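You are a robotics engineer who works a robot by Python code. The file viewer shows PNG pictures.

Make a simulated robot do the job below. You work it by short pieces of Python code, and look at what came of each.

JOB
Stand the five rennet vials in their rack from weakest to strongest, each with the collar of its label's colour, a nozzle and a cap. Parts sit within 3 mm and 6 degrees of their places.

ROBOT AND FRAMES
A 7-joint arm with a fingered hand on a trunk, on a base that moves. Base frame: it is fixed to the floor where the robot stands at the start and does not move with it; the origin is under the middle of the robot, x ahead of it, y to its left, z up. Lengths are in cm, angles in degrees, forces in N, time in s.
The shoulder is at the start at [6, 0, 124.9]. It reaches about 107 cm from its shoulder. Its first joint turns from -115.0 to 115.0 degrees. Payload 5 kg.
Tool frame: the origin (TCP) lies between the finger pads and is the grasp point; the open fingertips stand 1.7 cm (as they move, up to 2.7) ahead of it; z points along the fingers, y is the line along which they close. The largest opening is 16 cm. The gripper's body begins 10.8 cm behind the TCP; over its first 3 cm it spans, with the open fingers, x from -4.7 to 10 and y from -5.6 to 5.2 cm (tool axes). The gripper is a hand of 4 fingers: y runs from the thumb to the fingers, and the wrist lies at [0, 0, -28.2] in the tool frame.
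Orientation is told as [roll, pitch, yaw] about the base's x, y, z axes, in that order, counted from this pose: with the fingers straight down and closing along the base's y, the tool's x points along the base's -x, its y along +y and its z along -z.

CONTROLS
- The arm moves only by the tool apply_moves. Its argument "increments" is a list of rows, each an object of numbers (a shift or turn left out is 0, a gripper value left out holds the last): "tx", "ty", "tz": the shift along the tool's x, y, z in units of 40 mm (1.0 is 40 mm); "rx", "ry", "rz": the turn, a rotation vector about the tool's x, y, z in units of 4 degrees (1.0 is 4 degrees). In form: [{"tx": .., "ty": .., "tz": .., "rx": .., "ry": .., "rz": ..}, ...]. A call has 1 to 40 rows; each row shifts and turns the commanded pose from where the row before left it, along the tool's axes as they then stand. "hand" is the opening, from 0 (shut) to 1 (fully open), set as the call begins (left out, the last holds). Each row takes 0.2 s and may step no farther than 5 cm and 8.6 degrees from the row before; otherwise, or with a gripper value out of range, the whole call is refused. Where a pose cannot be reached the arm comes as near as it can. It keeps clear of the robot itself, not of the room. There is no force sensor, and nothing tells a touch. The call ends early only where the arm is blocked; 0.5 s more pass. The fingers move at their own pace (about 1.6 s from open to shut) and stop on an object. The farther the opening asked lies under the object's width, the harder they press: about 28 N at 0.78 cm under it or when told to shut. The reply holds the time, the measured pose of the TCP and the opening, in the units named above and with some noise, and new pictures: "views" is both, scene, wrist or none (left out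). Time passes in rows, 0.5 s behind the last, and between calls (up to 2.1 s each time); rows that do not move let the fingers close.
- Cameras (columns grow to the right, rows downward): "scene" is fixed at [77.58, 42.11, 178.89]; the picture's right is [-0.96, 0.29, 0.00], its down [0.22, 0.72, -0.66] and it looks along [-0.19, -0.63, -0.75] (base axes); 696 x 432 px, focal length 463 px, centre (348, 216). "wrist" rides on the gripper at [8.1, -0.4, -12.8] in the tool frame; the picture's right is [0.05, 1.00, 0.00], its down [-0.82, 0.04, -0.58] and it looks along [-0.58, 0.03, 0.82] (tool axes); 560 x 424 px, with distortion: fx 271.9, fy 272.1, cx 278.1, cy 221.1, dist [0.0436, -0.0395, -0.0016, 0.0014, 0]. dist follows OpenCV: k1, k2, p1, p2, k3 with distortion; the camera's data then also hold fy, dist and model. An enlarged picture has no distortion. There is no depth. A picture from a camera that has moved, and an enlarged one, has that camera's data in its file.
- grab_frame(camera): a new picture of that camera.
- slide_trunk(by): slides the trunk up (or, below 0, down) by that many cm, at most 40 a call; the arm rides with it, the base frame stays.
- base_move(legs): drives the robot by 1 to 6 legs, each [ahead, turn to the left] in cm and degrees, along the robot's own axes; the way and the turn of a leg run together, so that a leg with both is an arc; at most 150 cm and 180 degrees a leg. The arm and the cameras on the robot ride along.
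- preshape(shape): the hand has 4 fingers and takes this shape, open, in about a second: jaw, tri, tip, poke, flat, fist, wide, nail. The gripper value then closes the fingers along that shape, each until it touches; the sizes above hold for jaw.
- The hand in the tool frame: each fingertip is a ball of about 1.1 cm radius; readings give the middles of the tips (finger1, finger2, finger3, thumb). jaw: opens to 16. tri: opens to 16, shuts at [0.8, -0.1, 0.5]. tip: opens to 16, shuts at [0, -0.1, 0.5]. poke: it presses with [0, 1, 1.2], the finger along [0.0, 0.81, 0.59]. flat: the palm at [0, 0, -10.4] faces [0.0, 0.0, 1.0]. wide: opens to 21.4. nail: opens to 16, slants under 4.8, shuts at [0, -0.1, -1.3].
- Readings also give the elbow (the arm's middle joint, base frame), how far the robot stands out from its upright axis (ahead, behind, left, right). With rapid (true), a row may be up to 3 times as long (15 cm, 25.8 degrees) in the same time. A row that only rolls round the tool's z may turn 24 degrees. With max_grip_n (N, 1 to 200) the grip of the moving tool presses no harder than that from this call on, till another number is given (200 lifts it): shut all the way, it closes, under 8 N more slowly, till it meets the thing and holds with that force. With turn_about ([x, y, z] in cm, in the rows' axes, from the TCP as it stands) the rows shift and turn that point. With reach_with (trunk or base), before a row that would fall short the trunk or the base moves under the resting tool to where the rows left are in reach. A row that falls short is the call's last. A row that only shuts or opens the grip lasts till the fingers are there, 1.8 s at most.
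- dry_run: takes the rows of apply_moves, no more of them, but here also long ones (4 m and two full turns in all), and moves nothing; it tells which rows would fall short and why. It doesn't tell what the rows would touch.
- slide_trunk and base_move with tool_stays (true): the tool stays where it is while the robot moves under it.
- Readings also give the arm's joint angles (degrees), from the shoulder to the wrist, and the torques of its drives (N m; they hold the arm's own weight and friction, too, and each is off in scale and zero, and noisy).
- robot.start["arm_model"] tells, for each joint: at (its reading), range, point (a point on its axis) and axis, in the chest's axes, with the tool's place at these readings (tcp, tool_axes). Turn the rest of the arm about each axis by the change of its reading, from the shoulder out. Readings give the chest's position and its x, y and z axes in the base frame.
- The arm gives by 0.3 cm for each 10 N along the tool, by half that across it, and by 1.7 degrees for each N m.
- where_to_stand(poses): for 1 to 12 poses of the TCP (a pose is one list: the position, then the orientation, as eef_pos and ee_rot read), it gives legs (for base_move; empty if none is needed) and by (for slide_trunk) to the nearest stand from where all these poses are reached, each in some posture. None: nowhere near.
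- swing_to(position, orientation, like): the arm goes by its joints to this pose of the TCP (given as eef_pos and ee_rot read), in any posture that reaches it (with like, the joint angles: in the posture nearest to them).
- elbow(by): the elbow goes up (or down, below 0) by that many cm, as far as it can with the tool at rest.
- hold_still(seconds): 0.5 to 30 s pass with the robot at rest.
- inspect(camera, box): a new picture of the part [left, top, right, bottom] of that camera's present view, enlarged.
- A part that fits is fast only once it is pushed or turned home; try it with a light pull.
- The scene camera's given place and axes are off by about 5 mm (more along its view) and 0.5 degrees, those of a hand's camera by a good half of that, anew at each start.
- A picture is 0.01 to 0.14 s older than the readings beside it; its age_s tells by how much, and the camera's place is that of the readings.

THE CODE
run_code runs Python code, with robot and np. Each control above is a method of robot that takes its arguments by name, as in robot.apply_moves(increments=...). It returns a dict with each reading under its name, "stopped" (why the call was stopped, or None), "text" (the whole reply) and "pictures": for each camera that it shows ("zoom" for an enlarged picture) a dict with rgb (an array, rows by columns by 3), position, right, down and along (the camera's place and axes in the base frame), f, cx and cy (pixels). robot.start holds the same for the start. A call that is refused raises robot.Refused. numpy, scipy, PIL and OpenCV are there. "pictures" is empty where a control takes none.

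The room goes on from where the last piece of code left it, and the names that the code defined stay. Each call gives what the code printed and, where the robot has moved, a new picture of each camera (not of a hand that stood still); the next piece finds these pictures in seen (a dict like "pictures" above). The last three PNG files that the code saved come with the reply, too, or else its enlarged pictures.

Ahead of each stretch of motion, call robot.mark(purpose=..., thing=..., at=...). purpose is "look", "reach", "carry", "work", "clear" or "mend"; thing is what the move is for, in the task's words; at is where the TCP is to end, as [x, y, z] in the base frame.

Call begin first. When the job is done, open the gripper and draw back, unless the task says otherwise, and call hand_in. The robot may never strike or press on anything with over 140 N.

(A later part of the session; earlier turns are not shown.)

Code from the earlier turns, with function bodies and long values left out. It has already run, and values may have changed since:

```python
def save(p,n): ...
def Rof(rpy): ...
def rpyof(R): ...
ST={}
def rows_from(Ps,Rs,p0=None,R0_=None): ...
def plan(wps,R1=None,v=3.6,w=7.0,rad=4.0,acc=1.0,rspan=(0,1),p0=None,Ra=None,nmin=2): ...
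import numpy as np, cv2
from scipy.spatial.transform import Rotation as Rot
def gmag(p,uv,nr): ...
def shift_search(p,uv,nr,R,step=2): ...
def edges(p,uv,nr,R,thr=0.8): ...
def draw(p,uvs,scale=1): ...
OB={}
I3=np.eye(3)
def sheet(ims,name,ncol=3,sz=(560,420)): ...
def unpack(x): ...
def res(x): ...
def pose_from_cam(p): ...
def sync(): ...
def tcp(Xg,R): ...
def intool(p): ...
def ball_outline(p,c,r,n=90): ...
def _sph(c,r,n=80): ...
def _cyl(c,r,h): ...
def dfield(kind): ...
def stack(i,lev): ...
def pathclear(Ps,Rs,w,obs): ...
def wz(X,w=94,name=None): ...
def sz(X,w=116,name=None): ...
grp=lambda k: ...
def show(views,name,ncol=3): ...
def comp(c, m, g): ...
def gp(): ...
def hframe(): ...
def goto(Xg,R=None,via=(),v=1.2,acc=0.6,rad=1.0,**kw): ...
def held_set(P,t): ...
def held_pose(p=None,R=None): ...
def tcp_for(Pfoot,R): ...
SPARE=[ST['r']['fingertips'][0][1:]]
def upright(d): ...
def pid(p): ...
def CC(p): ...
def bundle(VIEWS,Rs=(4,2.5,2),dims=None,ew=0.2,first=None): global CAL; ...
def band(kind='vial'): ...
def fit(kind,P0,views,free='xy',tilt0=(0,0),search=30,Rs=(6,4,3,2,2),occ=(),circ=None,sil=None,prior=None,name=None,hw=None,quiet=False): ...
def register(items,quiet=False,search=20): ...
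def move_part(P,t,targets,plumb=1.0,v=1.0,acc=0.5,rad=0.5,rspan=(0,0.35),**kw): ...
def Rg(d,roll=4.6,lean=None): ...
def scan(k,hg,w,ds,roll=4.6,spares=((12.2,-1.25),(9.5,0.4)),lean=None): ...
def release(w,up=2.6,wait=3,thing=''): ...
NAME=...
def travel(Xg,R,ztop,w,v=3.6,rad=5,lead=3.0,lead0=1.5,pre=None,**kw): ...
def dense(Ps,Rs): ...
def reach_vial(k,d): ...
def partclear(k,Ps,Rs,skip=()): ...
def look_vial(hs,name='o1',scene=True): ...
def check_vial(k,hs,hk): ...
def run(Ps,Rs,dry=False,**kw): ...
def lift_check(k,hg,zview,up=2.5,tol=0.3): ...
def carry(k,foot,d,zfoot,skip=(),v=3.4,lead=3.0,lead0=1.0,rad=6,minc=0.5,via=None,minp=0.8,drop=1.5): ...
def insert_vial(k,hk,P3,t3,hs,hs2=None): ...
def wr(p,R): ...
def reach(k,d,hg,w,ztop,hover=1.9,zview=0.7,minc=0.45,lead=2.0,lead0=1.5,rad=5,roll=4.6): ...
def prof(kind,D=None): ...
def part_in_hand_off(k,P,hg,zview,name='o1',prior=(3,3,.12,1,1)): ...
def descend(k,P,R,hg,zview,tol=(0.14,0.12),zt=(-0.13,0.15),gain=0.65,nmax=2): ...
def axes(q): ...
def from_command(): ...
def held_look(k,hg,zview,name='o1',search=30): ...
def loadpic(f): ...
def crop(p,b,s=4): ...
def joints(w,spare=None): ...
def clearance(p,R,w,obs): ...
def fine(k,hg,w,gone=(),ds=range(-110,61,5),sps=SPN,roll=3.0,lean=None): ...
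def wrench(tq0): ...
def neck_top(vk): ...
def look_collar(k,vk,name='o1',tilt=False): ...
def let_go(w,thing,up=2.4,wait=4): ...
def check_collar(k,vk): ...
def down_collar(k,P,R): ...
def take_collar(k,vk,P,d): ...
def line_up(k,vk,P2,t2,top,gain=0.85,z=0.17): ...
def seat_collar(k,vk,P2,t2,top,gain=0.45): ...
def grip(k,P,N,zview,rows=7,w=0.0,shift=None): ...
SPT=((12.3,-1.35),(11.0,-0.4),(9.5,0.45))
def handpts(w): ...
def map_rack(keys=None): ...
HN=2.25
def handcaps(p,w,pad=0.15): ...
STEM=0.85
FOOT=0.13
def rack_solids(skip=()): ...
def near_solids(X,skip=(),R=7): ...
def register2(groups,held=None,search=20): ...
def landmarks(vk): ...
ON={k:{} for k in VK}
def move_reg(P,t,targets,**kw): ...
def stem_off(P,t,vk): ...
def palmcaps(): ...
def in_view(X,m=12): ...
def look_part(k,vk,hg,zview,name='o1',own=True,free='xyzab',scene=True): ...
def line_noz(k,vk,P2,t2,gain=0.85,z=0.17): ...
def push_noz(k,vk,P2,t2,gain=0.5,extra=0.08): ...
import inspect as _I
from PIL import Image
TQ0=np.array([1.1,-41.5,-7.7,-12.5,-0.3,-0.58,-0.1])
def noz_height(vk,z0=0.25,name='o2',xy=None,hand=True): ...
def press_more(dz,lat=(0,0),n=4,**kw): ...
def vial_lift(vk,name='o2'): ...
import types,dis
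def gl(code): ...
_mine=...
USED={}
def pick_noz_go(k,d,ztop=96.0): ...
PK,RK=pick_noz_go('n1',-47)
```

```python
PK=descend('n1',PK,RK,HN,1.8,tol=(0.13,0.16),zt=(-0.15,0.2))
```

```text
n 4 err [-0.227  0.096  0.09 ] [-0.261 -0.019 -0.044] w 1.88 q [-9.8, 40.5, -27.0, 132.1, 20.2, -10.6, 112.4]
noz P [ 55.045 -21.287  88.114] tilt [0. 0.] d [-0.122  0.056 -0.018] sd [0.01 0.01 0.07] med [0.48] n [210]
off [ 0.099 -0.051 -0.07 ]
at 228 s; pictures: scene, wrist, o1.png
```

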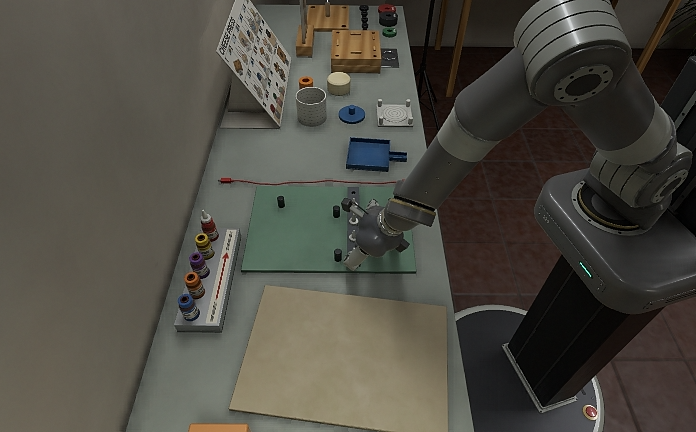

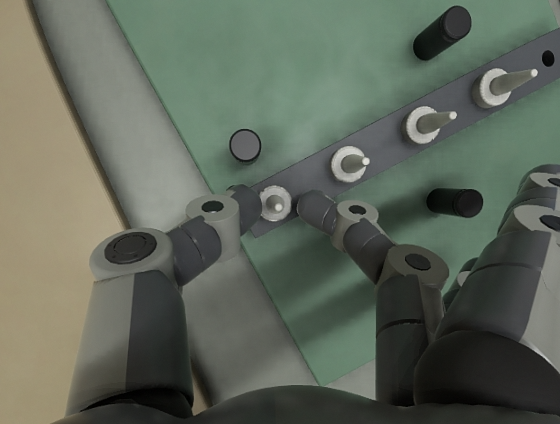

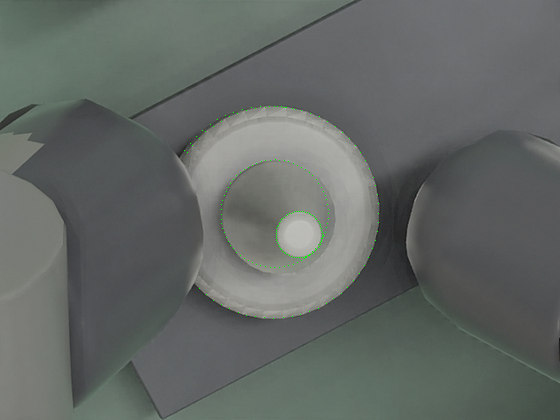

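```python
def take_noz(k,P,vk):
    P2,t2=grip(k,P,5,1.8,rows=8)
    assert 0.3<ST['r']['width']<0.9 and np.abs(t2).max()<4
    robot.mark(purpose='carry',thing='nozzle for the '+NAME[vk],at=tcp(neck_top(vk)+[0,0,FOOT+HN],Rg(-50)).tolist())
    goto(gp()+[0,0,2.4],v=1.0,acc=0.5)
    return held_look(k,HN,1.8)
print(NAME)
P2,t2=take_noz('n1',PK,'vy')
```

```text
{'vb': 'blue rennet vial (160)', 'vo': 'orange rennet vial (200)', 'vp': 'purple rennet vial (240)', 'vy': 'yellow rennet vial (280)', 'vr': 'red rennet vial (300)', 'cr': 'red collar', 'cy': 'yellow collar', 'cp': 'purple collar', 'co': 'orange collar', 'cb': 'blue collar', 'n1': 'nozzle', 'n2': 'nozzle', 'n3': 'nozzle', 'n4': 'nozzle', 'n5': 'nozzle', 'k1': 'cap', 'k2': 'cap', 'k3': 'cap', 'k4': 'cap', 'k5': 'cap'}
w 0.38 [[3.02, 9.85, 0.21], [0.04, 1.35, 0.69], [-3.04, 10.3, 0.06], [-0.01, -1.64, 0.4]] 231.0
noz P [ 54.967 -21.473  87.711] tilt [-0.3 -0. ] d [-0.078 -0.186 -0.403] sd [0.03 0.03 0.2  0.47 0.45] med [0.3] n [129]
n 5 err [-0.003 -0.181  0.052] [-0.018  0.048 -0.086] w 0.38 q [-12.0, 37.3, -29.9, 132.8, 19.7, -7.2, 110.1]
noz P [ 54.962 -21.662  90.093] tilt [-0.3 -0.2] d [ 0.    -0.006 -0.07 ] sd [0.03 0.03 0.18 0.45 0.44] med [0.25] n [133]
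grip point in tool [0.007 0.014 1.061] w 0.38 [0.04, 1.35, 0.69] [-0.01, -1.64, 0.4]
at 232 s; pictures: scene, wrist, o2.png, o1.png
```

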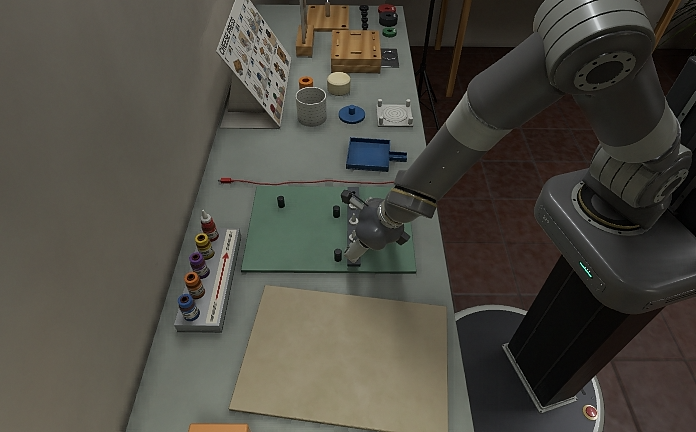

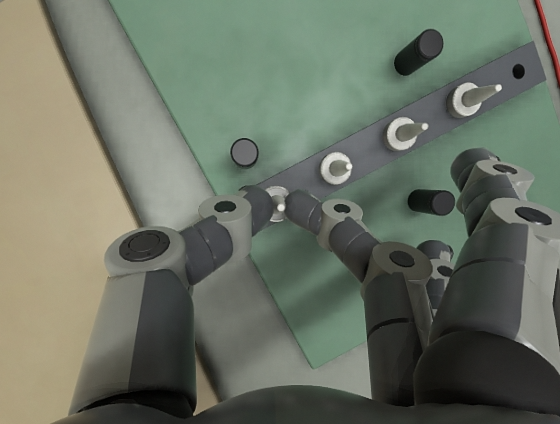

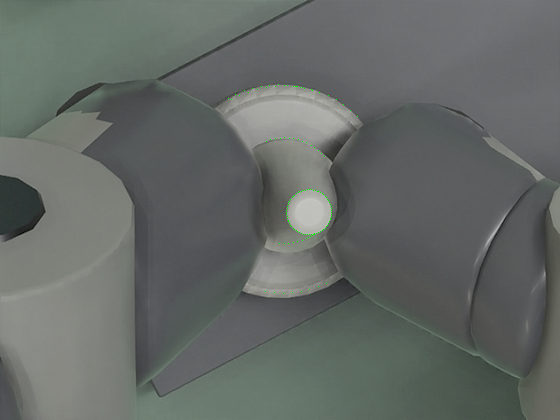

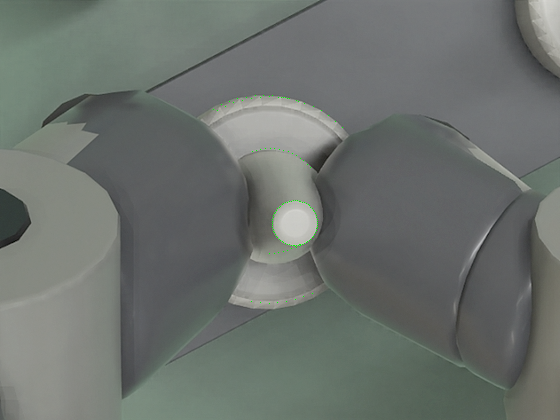

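```python
def held_fix(k,dz,hg=HN,zview=1.8,name='o1'):
    """refit the held part with its height in the hand fixed to what was measured before the grip"""
    Pp,tp_=held_pose(); cam=np.array(ST['w']['position']); z=gp()[2]-hg+dz; Pp=Pp+(cam-Pp)*(z-Pp[2])/(cam[2]-Pp[2])
    v=wz(Pp+[0,0,zview]); P2,t2=fit(OB[k][0],Pp,[v],'xyab',tilt0=tp_,name=name,search=6); held_set(P2,t2)
    print('grip point in tool',ST['hP']+ST['hF']@[0,0,hg]); return P2,t2
P2,t2=held_fix('n1',-0.07)
SPARE[0]=(9.5,0.45)
def carry_noz(k,vk,d=-50,zfoot=99.0):
    carry(k,neck_top(vk)+[0,0,STEM+0.6],d,zfoot,skip=(vk,'c'+vk[1]),lead=1.0,lead0=1.0,rad=5,minc=0.45,minp=0.6,drop=1.0)
    P2,t2=look_part(k,vk,HN,1.8); print('stem end - mouth',stem_off(P2,t2,vk),'tq',ST['r']['joint torques']); return P2,t2
P2,t2=carry_noz('n1','vy')
```

```text
noz P [ 55.006 -21.619  90.482] tilt [0.3 0. ] d [0.003 0.031 0.   ] sd [0.02 0.02 0.41 0.42] med [0.62] n [134]
grip point in tool [ 0.206 -0.004  0.722]
clear hand (1.89, 'k1', 0) part (1.54, 'k1')
17 every row is in reach
n 17 err [-0.035  0.131 -0.098] [ 0.337 -0.27   0.276] w 0.4 q [-0.1, 68.7, -37.7, 53.4, 7.3, 51.3, 103.1]
reg [0.05 0.02 0.05 0.05 0.09 0.13] [(115, 0.54), (252, 0.35), (411, 0.35)]
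noz tilt [ 0.3 -0.3] med 0.94 in tool [0.23 0.   0.73]
scene says [ 0.023 -0.099] [21] [0.24]
stem end - mouth [-0.073  0.087  0.468] tq [0.44, -40.6, -9.15, -10.94, -0.12, -0.59, 0.01]
at 236 s; pictures: scene, wrist, o1.png
```

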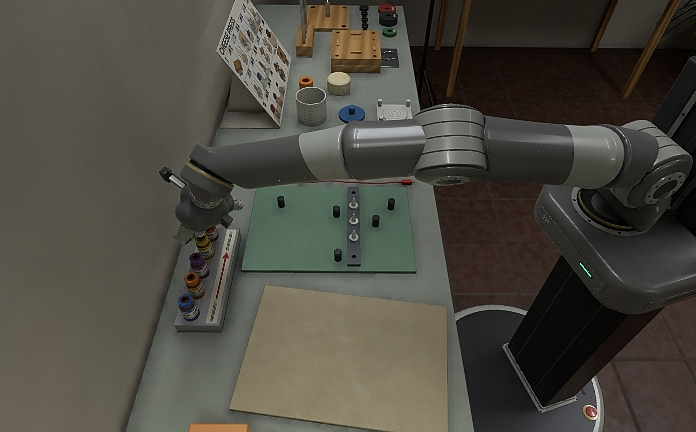

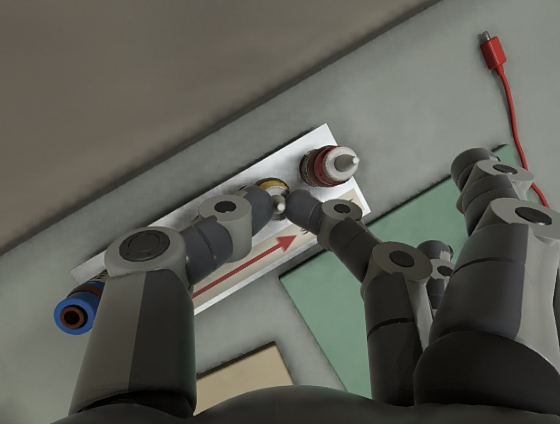

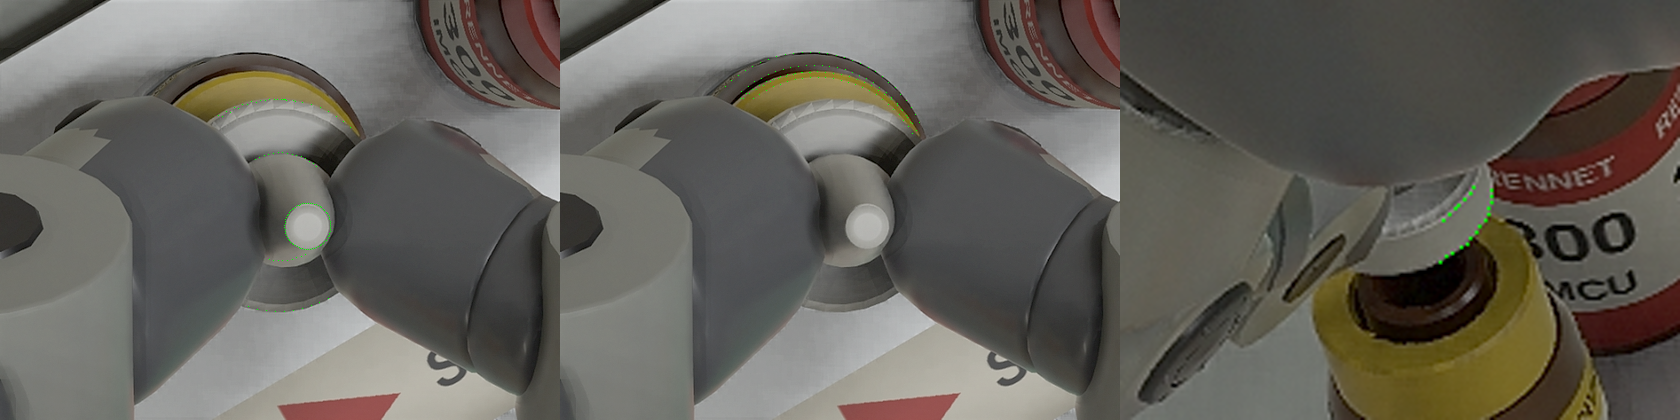

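```python
P2,t2=line_noz('n1','vy',P2,t2,gain=0.7,z=0.1); print(ST['r']['joint torques'])
```

```text
n 2 err [-0.177  0.018  0.06 ] [-0.029  0.06  -0.119] w 0.4 q [0.0, 69.0, -37.7, 53.3, 7.4, 51.1, 103.2]
reg [-0.06 -0.02  0.02  0.12 -0.01 -0.  ] [(118, 0.45), (326, 0.31), (408, 0.39)]
noz tilt [ 0.2 -0.3] med 0.8 in tool [ 0.226 -0.     0.733]
scene says [ 0.027 -0.08 ] [19] [0.2]
stem end - mouth [-0.044  0.088  0.163]
[1.58, -40.68, -8.62, -11.25, -0.27, -0.44, -0.07]
at 237 s; pictures: scene, wrist, o1.png
```

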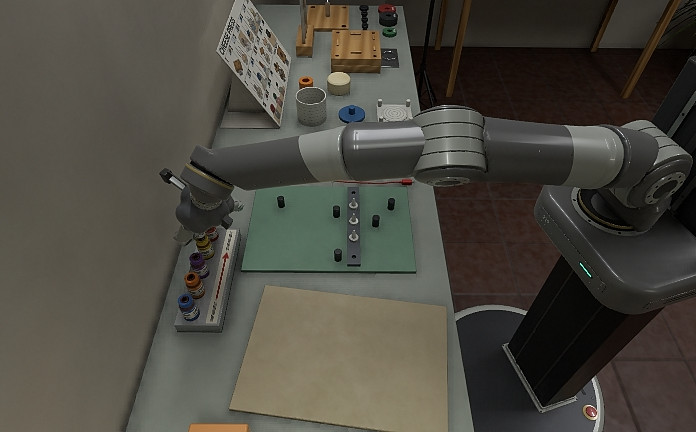

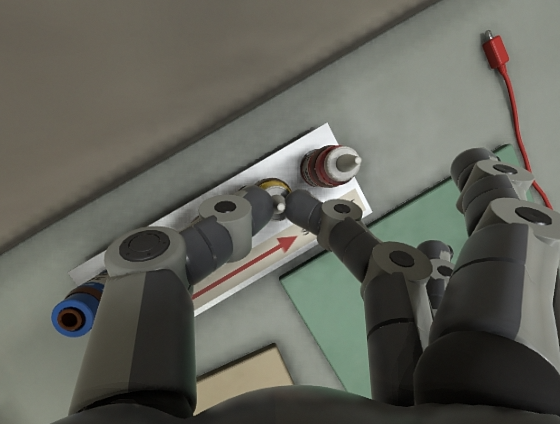

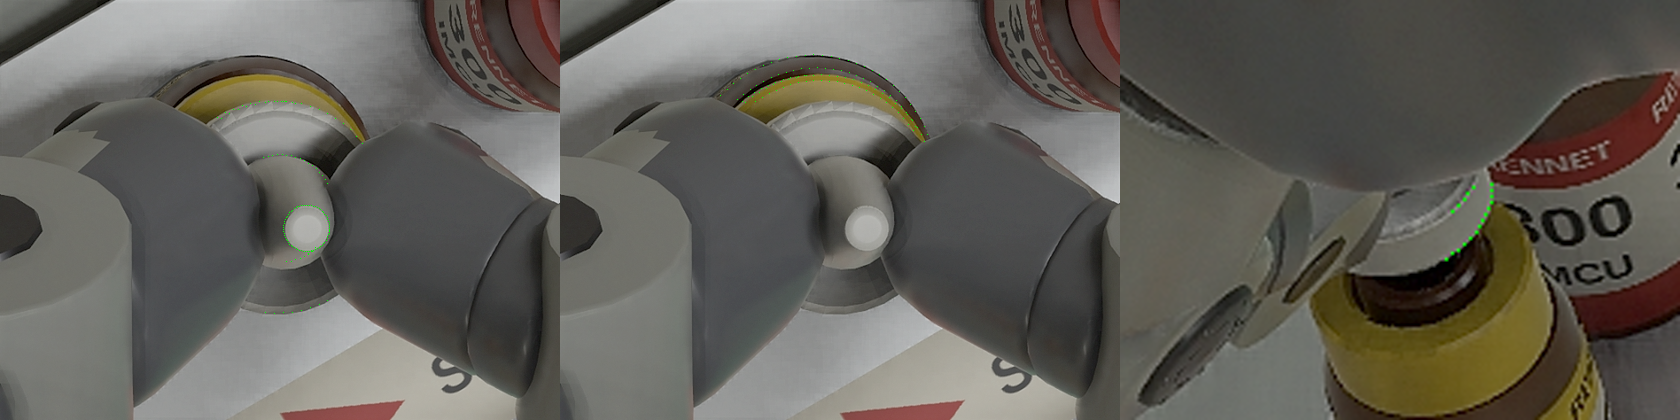

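```python
LAT=np.array([-0.08,-0.12])
def press_home(k,vk,P2,t2,seat,off,over=1.65,gain=0.6,free=0.35,what='nozzle'):
    """one stroke: centre in the first mm, then down past the seat by the arm's give"""
    global TQ0
    TQ0=np.array(ST['r']['joint torques']); p=ST['p'].copy(); gap=P2[2]-seat; c=-gain*off[:2]
    robot.mark(purpose='work',thing='press the %s home on the %s'%(what,NAME[vk]),at=(p+np.r_[c,-gap]).tolist())
    Ps,Rs=plan([p+np.r_[c,-0.12],p+np.r_[c,-free],p+np.r_[c+LAT*over/1.65,-gap-over]],v=0.55,acc=0.2,rad=0.05)
    run(Ps,Rs); ST['seatp']=p+np.r_[c,-gap]
    w=wrench(TQ0); print('force',w[0].round(2),w[1][0].sum().round(1),ST['r']['fingertips'][1],ST['r']['fingertips'][3],'above nominal seat',(ST['p']-ST['seatp']).round(2))
press_home('n1','vy',P2,t2,neck_top('vy')[2]+FOOT,stem_off(P2,t2,'vy'),over=1.7)
Pn=noz_height('vy',0.15)
save(wz(neck_top('vy')+[0,0,1.0]),'b.png')
```

```text
n 8 err [0.258 0.271 1.145] [-0.4   -0.506  0.319] w 0.51 q [0.1, 70.5, -37.6, 52.9, 8.1, 49.2, 104.2]
force [ 0.77 16.88  7.23  7.41  1.03  1.51 -0.03] 20.5 [0.0, 1.27, 0.63] [0.01, -1.44, 0.38] above nominal seat [ 0.18  0.15 -0.55]
Traceback (most recent call last):
  File "code137", line 12, in <module>
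    Pn=noz_height('vy',0.15)
  File "code124", line 6, in noz_height
    P,_=fit('noz',P0+[0,0,dz],[s_],'xyz',circ=[1,2],sil=[1],search=0,Rs=(4,3,2,2),quiet=True,prior=[.03,.03,1,1,1])
        ~~~^^^^^^^^^^^^^^^^^^^^^^^^^^^^^^^^^^^^^^^^^^^^^^^^^^^^^^^^^^^^^^^^^^^^^^^^^^^^^^^^^^^^^^^^^^^^^^^^^^^^^^^^
  File "code39", line 25, in fit
    if not E: raise RuntimeError('part not in view')
              ^^^^^^^^^^^^^^^^^^^^^^^^^^^^^^^^^^^^^^
RuntimeError: part not in view
at 239 s; pictures: scene, wrist, 637_zoom.png
```

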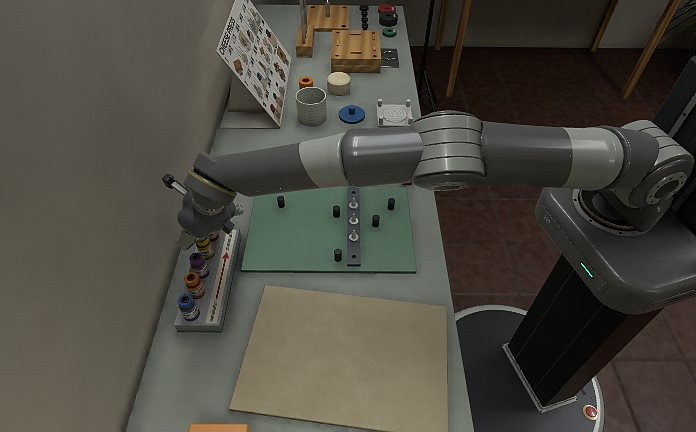

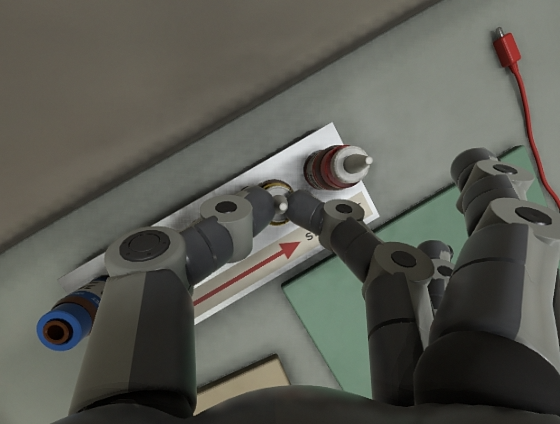

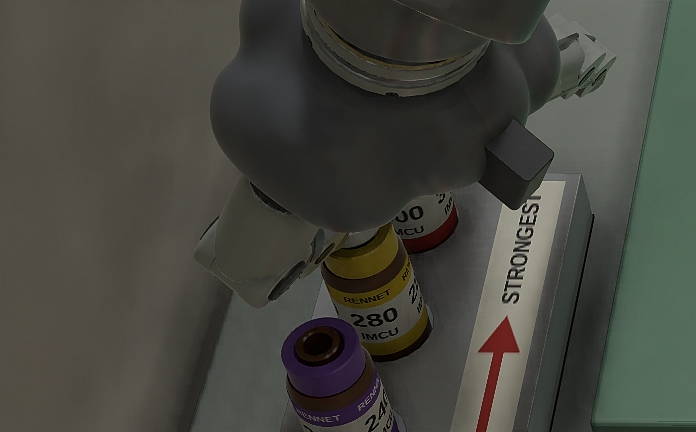

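```python
def crop(X,name,w=58):
    a=sz(X,w=w); im=Image.fromarray(np.clip((a['rgb']/255.)**0.75*255*1.1,0,255).astype(np.uint8)).resize((1044,648),Image.LANCZOS); im.save(name+'.png'); return a
crop(neck_top('vy')+[0,0,0.3],'a')
def light_pull(vk,what='nozzle',up=0.1,back=None):
    Rm=ST['R'].copy(); from_command(); back=-LAT if back is None else back
    tgt=np.r_[ST['p'][:2]+back,ST['seatp'][2]+up]
    robot.mark(purpose='work',thing='light pull on the %s of the %s'%(what,NAME[vk]),at=tgt.tolist())
    Ps,Rs=plan([tgt],Rm,v=0.6,acc=0.4,nmin=3); run(Ps,Rs)
    print('torque change',wrench(TQ0)[0].round(2),ST['r']['fingertips'][1],ST['r']['fingertips'][3])
def vial_lift(vk,name='o2'):
    c='c'+vk[1]; s_=sz(neck_top(vk)); out=[]
    occ=[(prof(OB[j][0]),OB[j][1],I3) for j in OB if OB[j][0]!='hole' and OB[j][1][0]>85 and j not in(vk,c)]
    for dz in (0,0.25,0.5):
        try: P,_=fit('collar',OB[c][1]+[0,0,dz],[s_],'xyz',circ=[2,3],sil=[2],search=0,Rs=(4,3,2,2),quiet=True,prior=[.05,.05,1,1,1],occ=occ+[(prof('noz'),neck_top(vk)+[0,0,FOOT+dz],I3)])
        except RuntimeError: continue
        out.append((ST['fit']['med'][0]/max(ST['fit']['inl'][0],.1),P)); print('  collar moved',(P-OB[c][1]).round(2),np.round(ST['fit']['med'],2),ST['fit']['n'])
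    return min(out,key=lambda b:b[0])[1]-OB[c][1] if out else None
light_pull('vy',up=0.05)
crop(neck_top('vy')+[0,0,0.3],'b'); print(vial_lift('vy'))
save(wz(neck_top('vy')+[0,0,1.0]),'c.png')
```

```text
n 4 err [0.192 0.109 0.031] [ 0.08   0.175 -0.199] w 0.34 q [-0.2, 69.7, -37.7, 53.5, 7.9, 49.9, 103.8]
torque change [-0.39 -2.15 -0.68 -0.78 -0.01 -0.04  0.07] [0.06, 1.27, 0.71] [0.01, -1.44, 0.38]
  collar moved [-0.   -0.    0.15] [0.15] [50]
  collar moved [-0.01 -0.    0.15] [0.15] [49]
  collar moved [-0.01  0.    0.15] [0.16] [49]
[-0.007 -0.001  0.153]
at 240 s; pictures: scene, wrist, a.png, b.png, c.png
```

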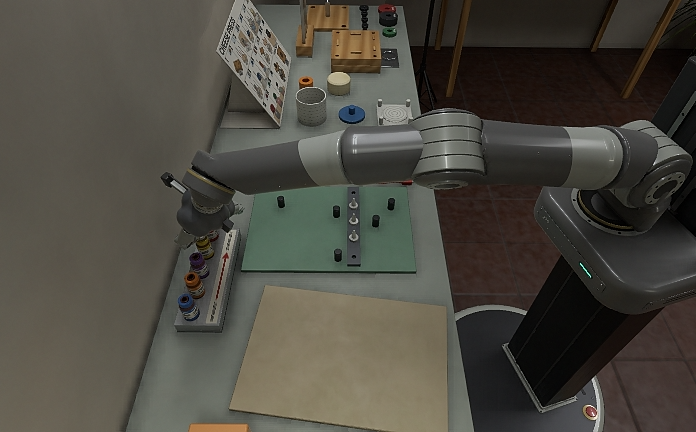

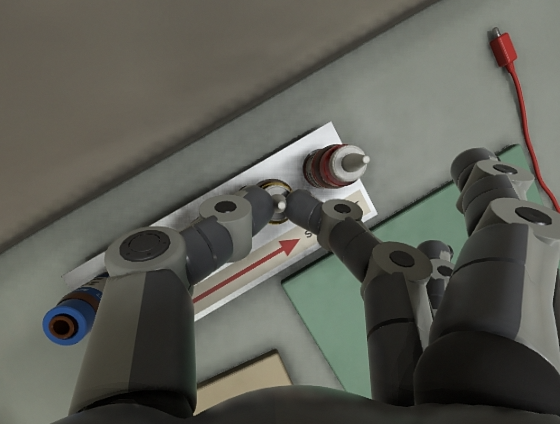

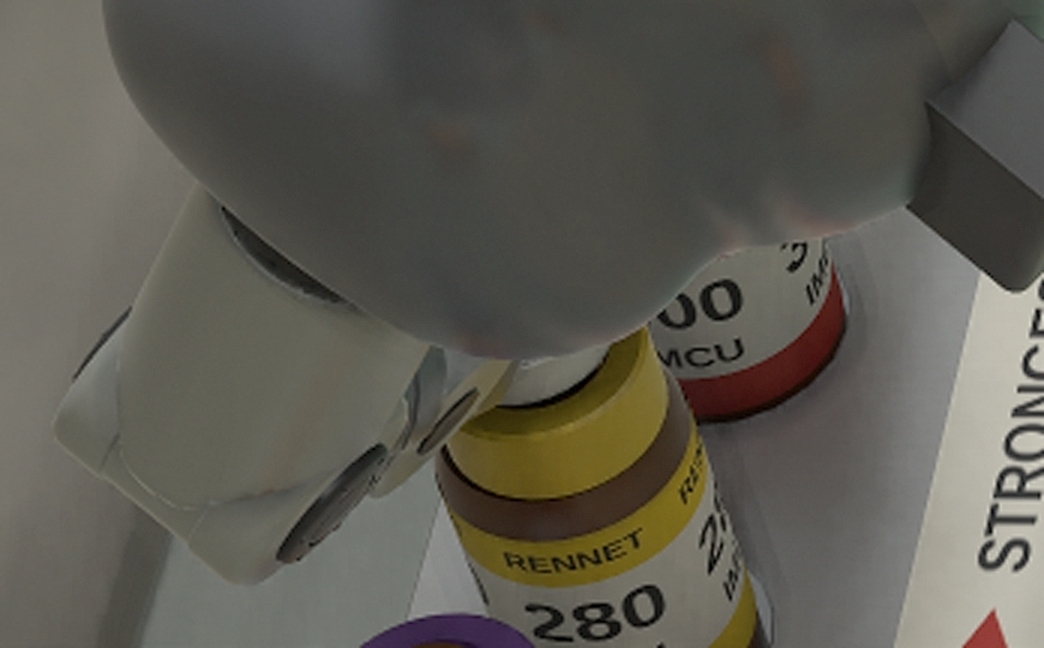

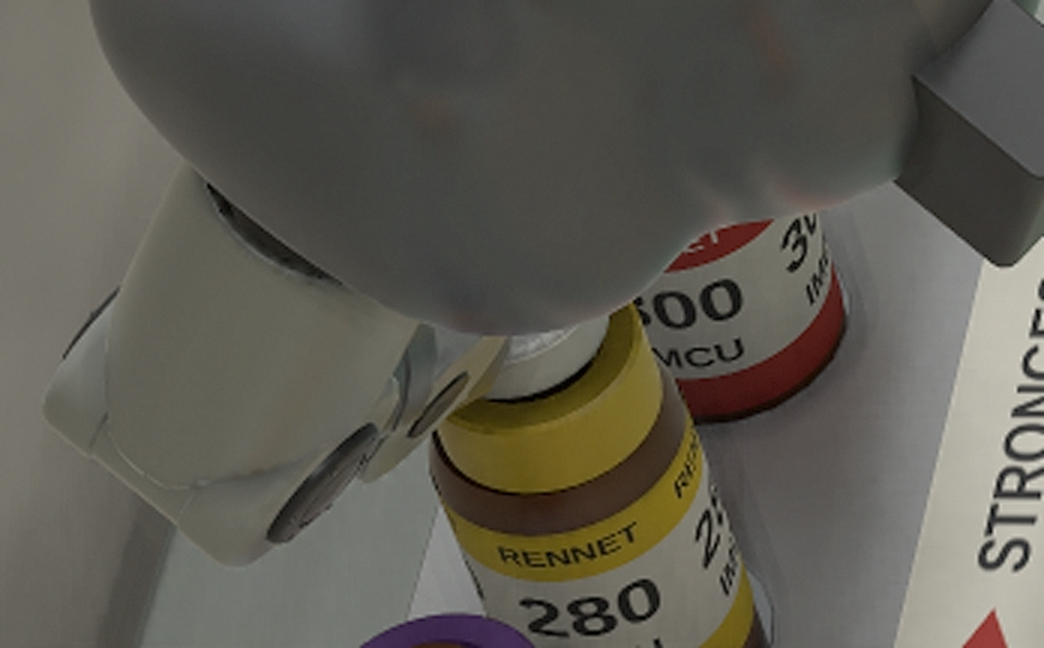

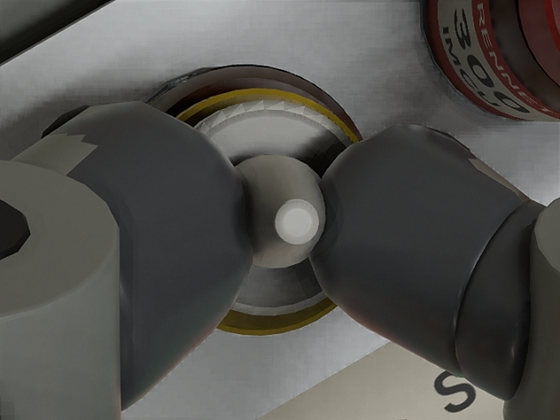

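```python
def set_down_and_go(k,vk,slot='noz',dz=0.2,w=2.0,up=3.2,foot=None):
    from_command(); run(np.array([ST['p']+[0,0,-dz]]),[ST['R']],quiet=True)
    let_go(w,'%s on the %s'%(NAME[k],NAME[vk]),up=up,wait=3)
    ON[vk][slot]=k; OB[k][1]=neck_top(vk)+[0,0,FOOT if foot is None else foot]
def remap(vk):
    v0=OB[vk][1].copy(); map_rack([vk]); d=OB[vk][1]-v0
    for s in ('noz','cap'):
        if s in ON[vk] and ON[vk][s]: OB[ON[vk][s]][1]=OB[ON[vk][s]][1]+d
def check_noz(vk):
    k=ON[vk]['noz']; s_=sz(neck_top(vk)+[0,0,0.6])
    P,t=fit('noz',OB[k][1],[s_],'xyz',search=3,prior=[.04,.04,1,1,1],quiet=True); print(vk,'nozzle foot - neck top',(P-neck_top(vk)).round(2),np.round(ST['fit']['med'],2),ST['fit']['n'])
    crop(neck_top(vk)+[0,0,0.8],'a')
set_down_and_go('n1','vy'); remap('vy'); check_noz('vy'); print(ON)
```

```text
n 7 err [-0.104  0.15   0.148] [-0.021 -0.059  0.136] w 1.94 q [-0.6, 67.0, -38.3, 54.2, 6.9, 52.2, 102.5]
vy moved [0.105 0.112] off hole [0.148 0.027] collar-vial [-0.069  0.073] 0.18 [0.24]
vy nozzle foot - neck top [-0.    0.    0.15] [0.42] [196]
{'vb': {}, 'vo': {}, 'vp': {}, 'vy': {'noz': 'n1'}, 'vr': {'noz': 'n5'}}
at 244 s; pictures: scene, wrist, a.png
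```

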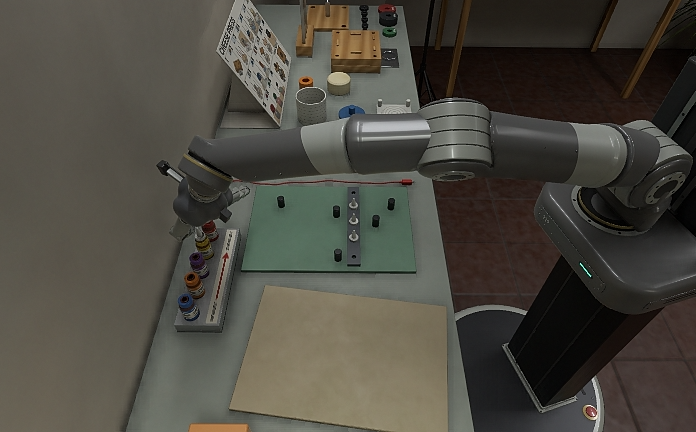

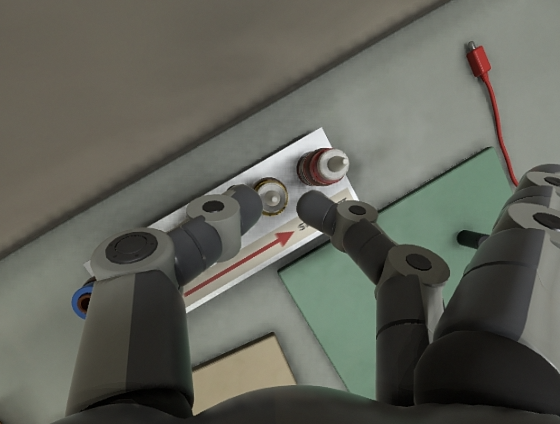

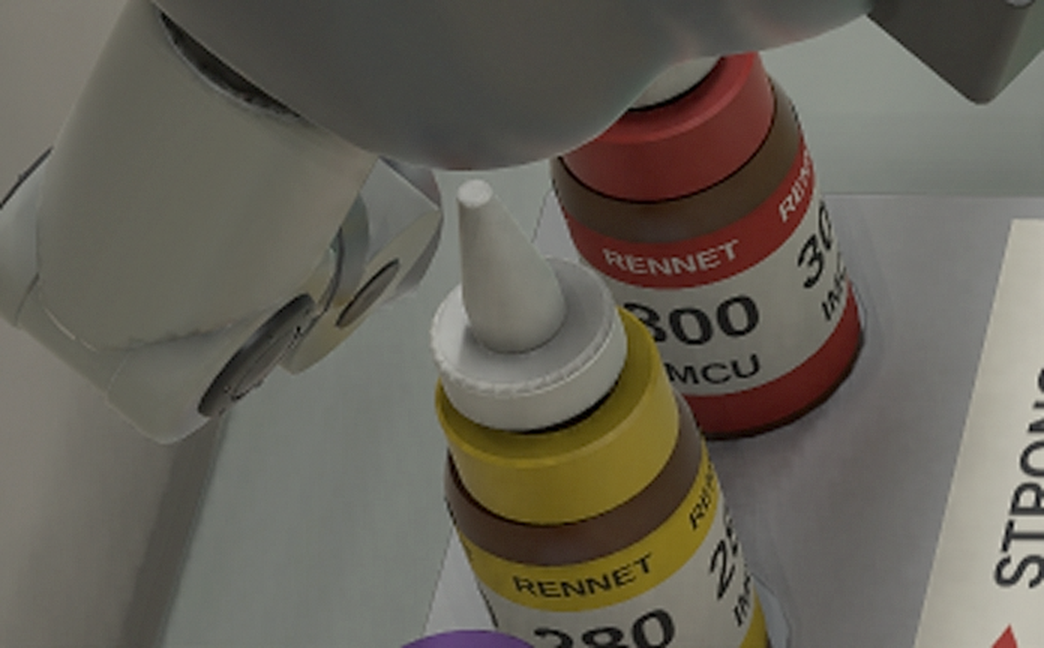

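```python
fine('n2',HN,2.0,(),ds=range(-80,-57,2),sps=SPT,roll=4.6)
PK,RK=pick_noz_go('n2',-67)
```

```text
n2 -80:1.1k1 -78:1.1k1 -76:1.1k1 -74:1.1k1 -72:1.2k1 -70:1.2k1 -68:1.3k1 -66:1.4k1 -64:1.2k3 -62:1.0k3 -60:0.8k3 -58:0.6k3
clear (1.15, 'n2', 41)
14 every row is in reach
n 14 err [-0.017 -0.064 -0.008] [-0.179 -0.182 -0.033] w 1.94 q [-16.9, 43.6, -40.1, 127.0, 23.8, 5.1, 118.4]
noz P [ 53.297 -26.496  88.135] tilt [0. 0.] d [-0.127 -0.054  0.003] sd [0.01 0.01 0.07] med [0.47] n [210]
off [-0.054  0.097 -2.391]
at 247 s; pictures: scene, wrist, o1.png
```

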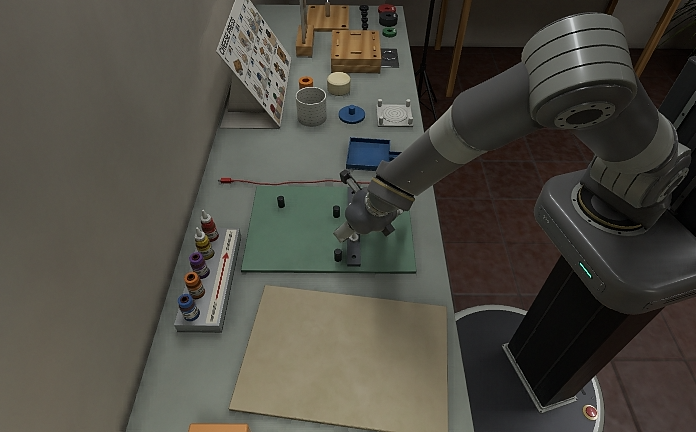

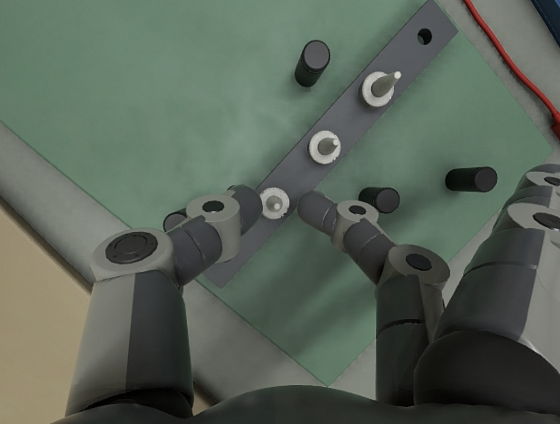

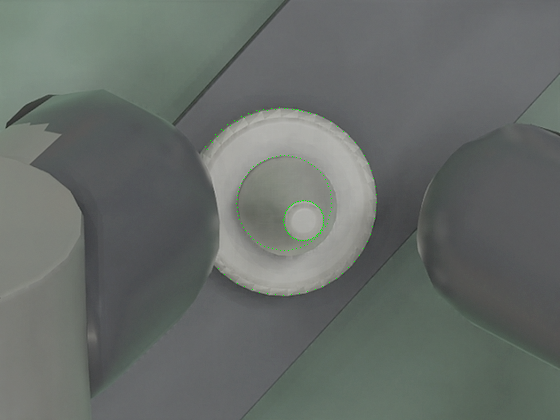

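```python
def down_and_take(k,P,R,vk):
    P=descend(k,P,R,HN,1.8,tol=(0.13,0.16),zt=(-0.15,0.2),nmax=1)
    off=hframe()@(P+[0,0,HN]-gp()); assert abs(off[0])<0.16 and abs(off[1])<0.22, off
    dz=OB[k][1][2]+HN-gp()[2]
    take_noz(k,P,vk); P2,t2=held_fix(k,dz); SPARE[0]=(9.5,0.45); return P2,t2
P2,t2=down_and_take('n2',PK,RK,'vp')
```

```text
n 4 err [ 0.127 -0.233 -0.213] [ 0.004  0.518 -0.017] w 1.94 q [-14.1, 46.6, -36.8, 125.8, 25.3, 2.8, 118.9]
noz P [ 53.387 -26.578  88.122] tilt [0. 0.] d [ 0.09  -0.082 -0.009] sd [0.01 0.01 0.07] med [0.48] n [201]
off [-0.152 -0.029  0.202]
n 1 err [-0.02   0.133  0.094] [ 0.001 -0.109 -0.019] w 1.94 q [-14.3, 46.4, -36.9, 126.0, 25.4, 2.7, 118.9]
noz P [ 53.39  -26.48   88.174] tilt [0. 0.] d [0.003 0.099 0.042] sd [0.01 0.01 0.07] med [0.64] n [206]
off [-0.013 -0.018  0.027]
w 0.45 [[2.98, 10.57, 0.0], [0.04, 1.43, 0.55], [-2.98, 9.98, 0.25], [0.09, -1.45, 0.47]] 250.9
noz P [ 53.184 -26.551  87.969] tilt [ 0.3 -1.3] d [-0.206 -0.071 -0.205] sd [0.04 0.02 0.17 0.44 0.56] med [0.53] n [131]
n 5 err [-0.147 -0.018  0.07 ] [ 0.129 -0.051  0.044] w 0.48 q [-17.1, 43.7, -40.4, 126.9, 24.1, 5.9, 117.5]
noz P [ 53.077 -26.569  90.702] tilt [ 0.5 -0.9] d [ 0.037 -0.006  0.264] sd [0.03 0.01 0.14 0.35 0.47] med [0.63] n [137]
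grip point in tool [0.185 0.152 0.528] w 0.48 [0.04, 1.43, 0.55] [0.05, -1.42, 0.42]
noz P [ 53.057 -26.576  90.581] tilt [ 0.3 -1. ] d [-0.005 -0.01   0.   ] sd [0.03 0.01 0.31 0.52] med [0.53] n [134]
grip point in tool [0.122 0.159 0.633]
at 252 s; pictures: scene, wrist, o2.png, o1.png
```

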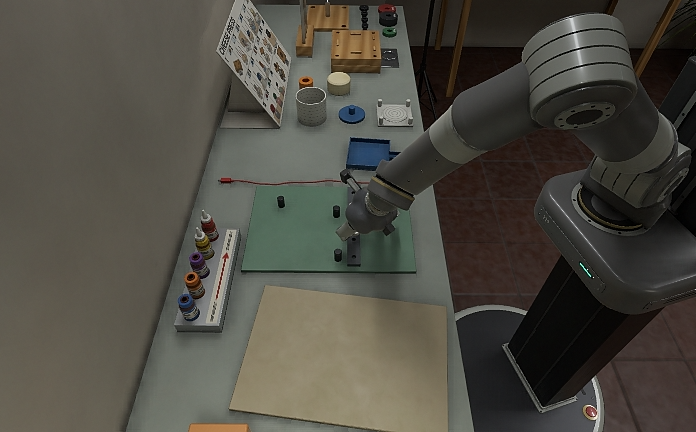

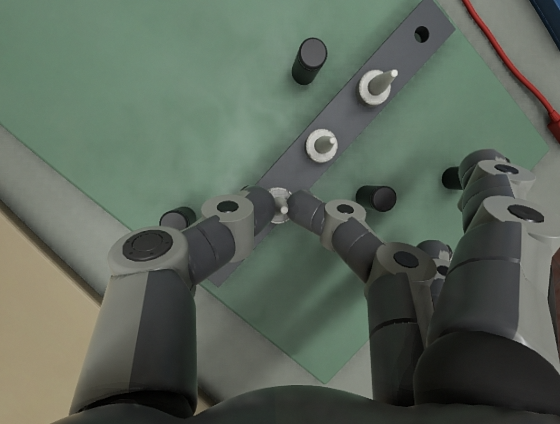

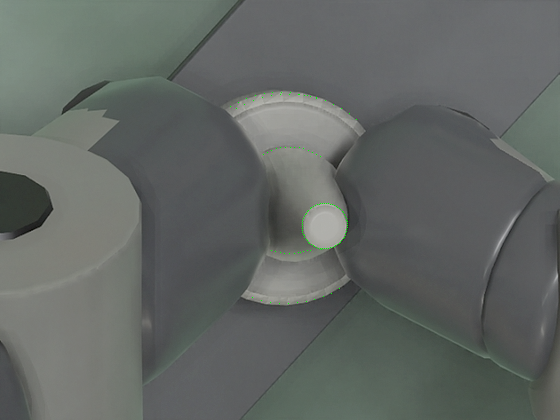

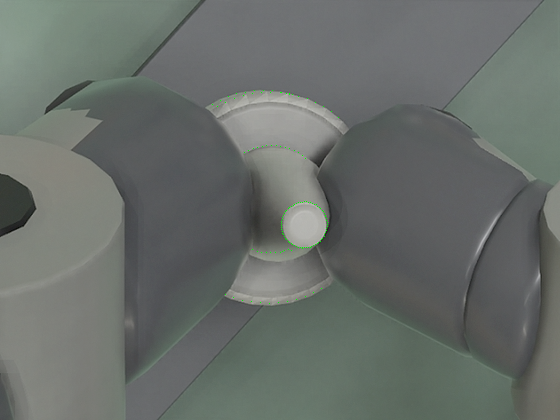

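```python
P2,t2=carry_noz('n2','vp')
```

```text
clear hand (2.03, 'wall', 53) part (2.39, 'vy')
18 every row is in reach
n 18 err [0.198 0.206 0.079] [ 0.012 -0.153  0.001] w 0.47 q [-3.5, 71.7, -39.9, 47.1, 4.5, 58.4, 106.6]
reg [ 0.11  0.02 -0.06  0.13  0.15  0.  ] [(103, 0.33), (405, 0.3), (408, 0.4)]
noz tilt [-0.1 -0.1] med 0.84 in tool [0.138 0.152 0.629]
scene: no view
stem end - mouth [0.129 0.079 0.77 ] tq [0.48, -42.79, -8.75, -10.99, -0.32, -0.65, -0.16]
at 256 s; pictures: scene, wrist, o1.png
```

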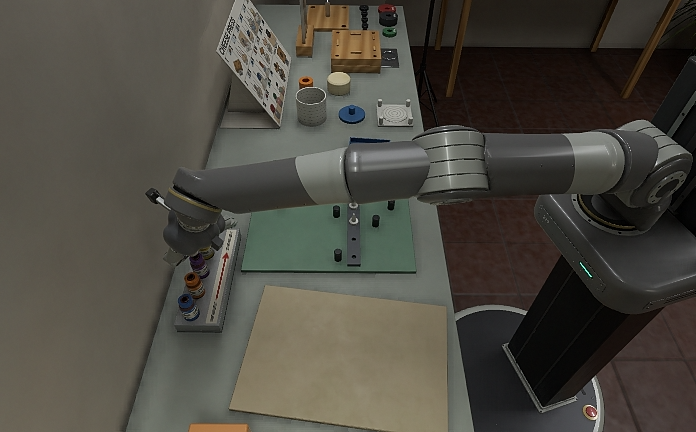

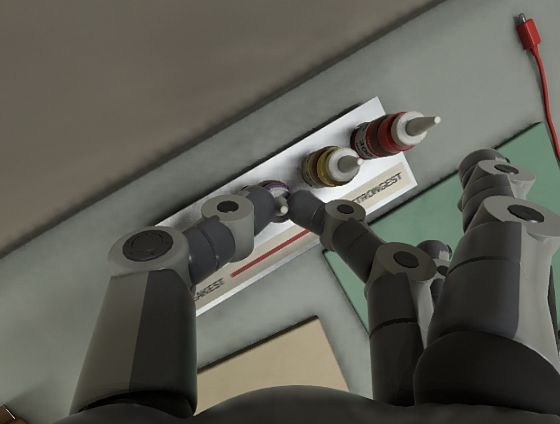

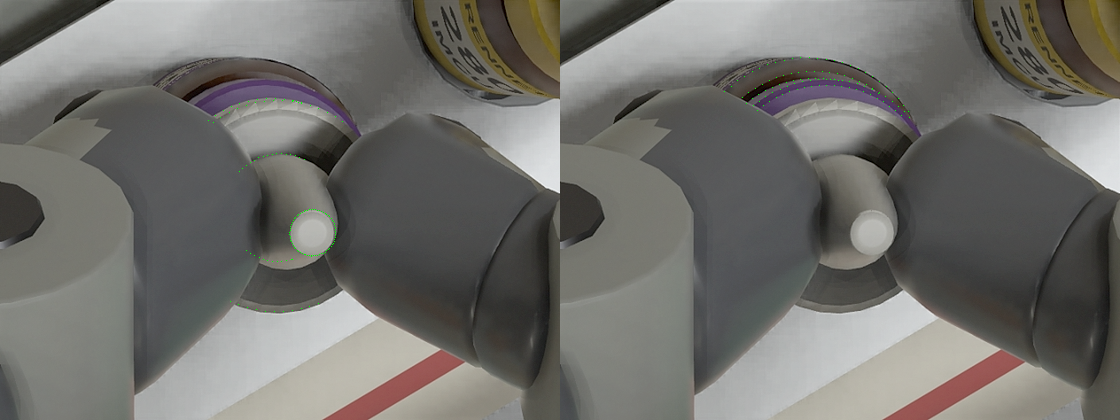

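```python
P2,t2=line_noz('n2','vp',P2,t2,gain=0.75,z=0.12); print(ST['r']['joint torques'])
```

```text
n 3 err [-0.103 -0.014  0.069] [-0.019 -0.037  0.198] w 0.47 q [-3.5, 72.0, -39.7, 47.7, 4.8, 57.4, 106.9]
reg [ 0.08 -0.06  0.05  0.15  0.09  0.12] [(102, 0.36), (398, 0.34), (408, 0.34)]
noz tilt [-0.1 -0.2] med 0.75 in tool [0.14  0.149 0.623]
scene: no view
stem end - mouth [ 0.008 -0.03   0.071]
[1.16, -41.32, -9.65, -10.82, -0.26, -0.54, -0.08]
at 257 s; pictures: scene, wrist, o1.png
```

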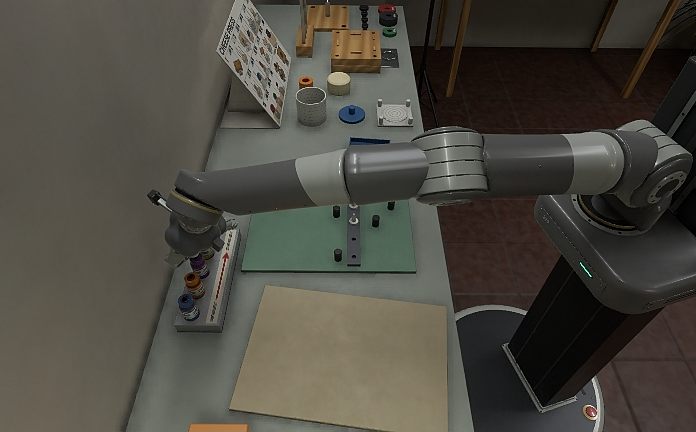

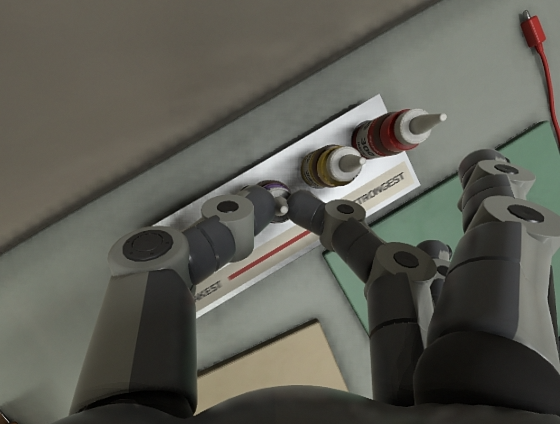

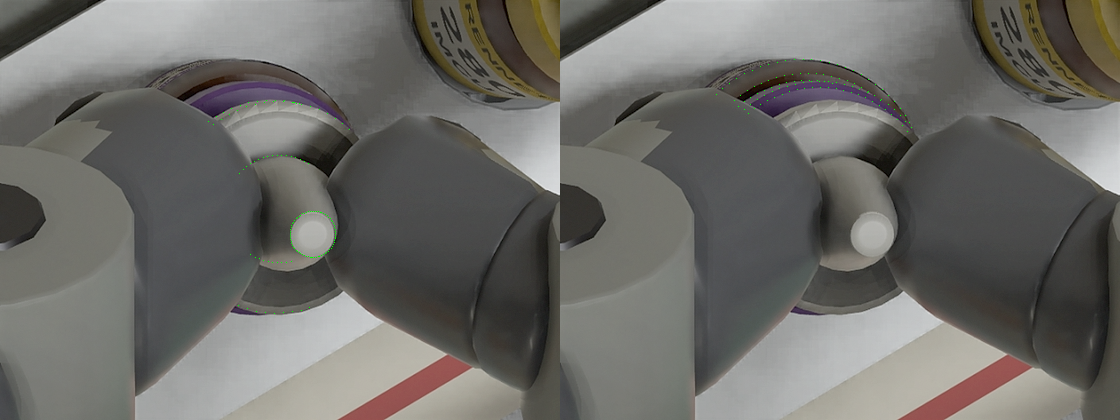

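```python
LAT=np.array([-0.11,-0.14])
press_home('n2','vp',P2,t2,neck_top('vp')[2]+FOOT,stem_off(P2,t2,'vp'),over=1.8)
crop(neck_top('vp')+[0,0,0.3],'a'); save(wz(neck_top('vp')+[0,0,1.0]),'b.png')
```

```text
n 8 err [ 0.201 -0.047  1.256] [-0.434 -0.639  0.205] w 0.71 q [-3.5, 73.2, -39.5, 47.6, 5.5, 55.4, 107.9]
force [ 1.44 17.29  7.44  9.39  0.9   1.64  0.04] 22.0 [-0.01, 1.48, 0.54] [0.07, -1.33, 0.33] above nominal seat [ 0.08 -0.2  -0.54]
at 259 s; pictures: scene, wrist, a.png, b.png
```

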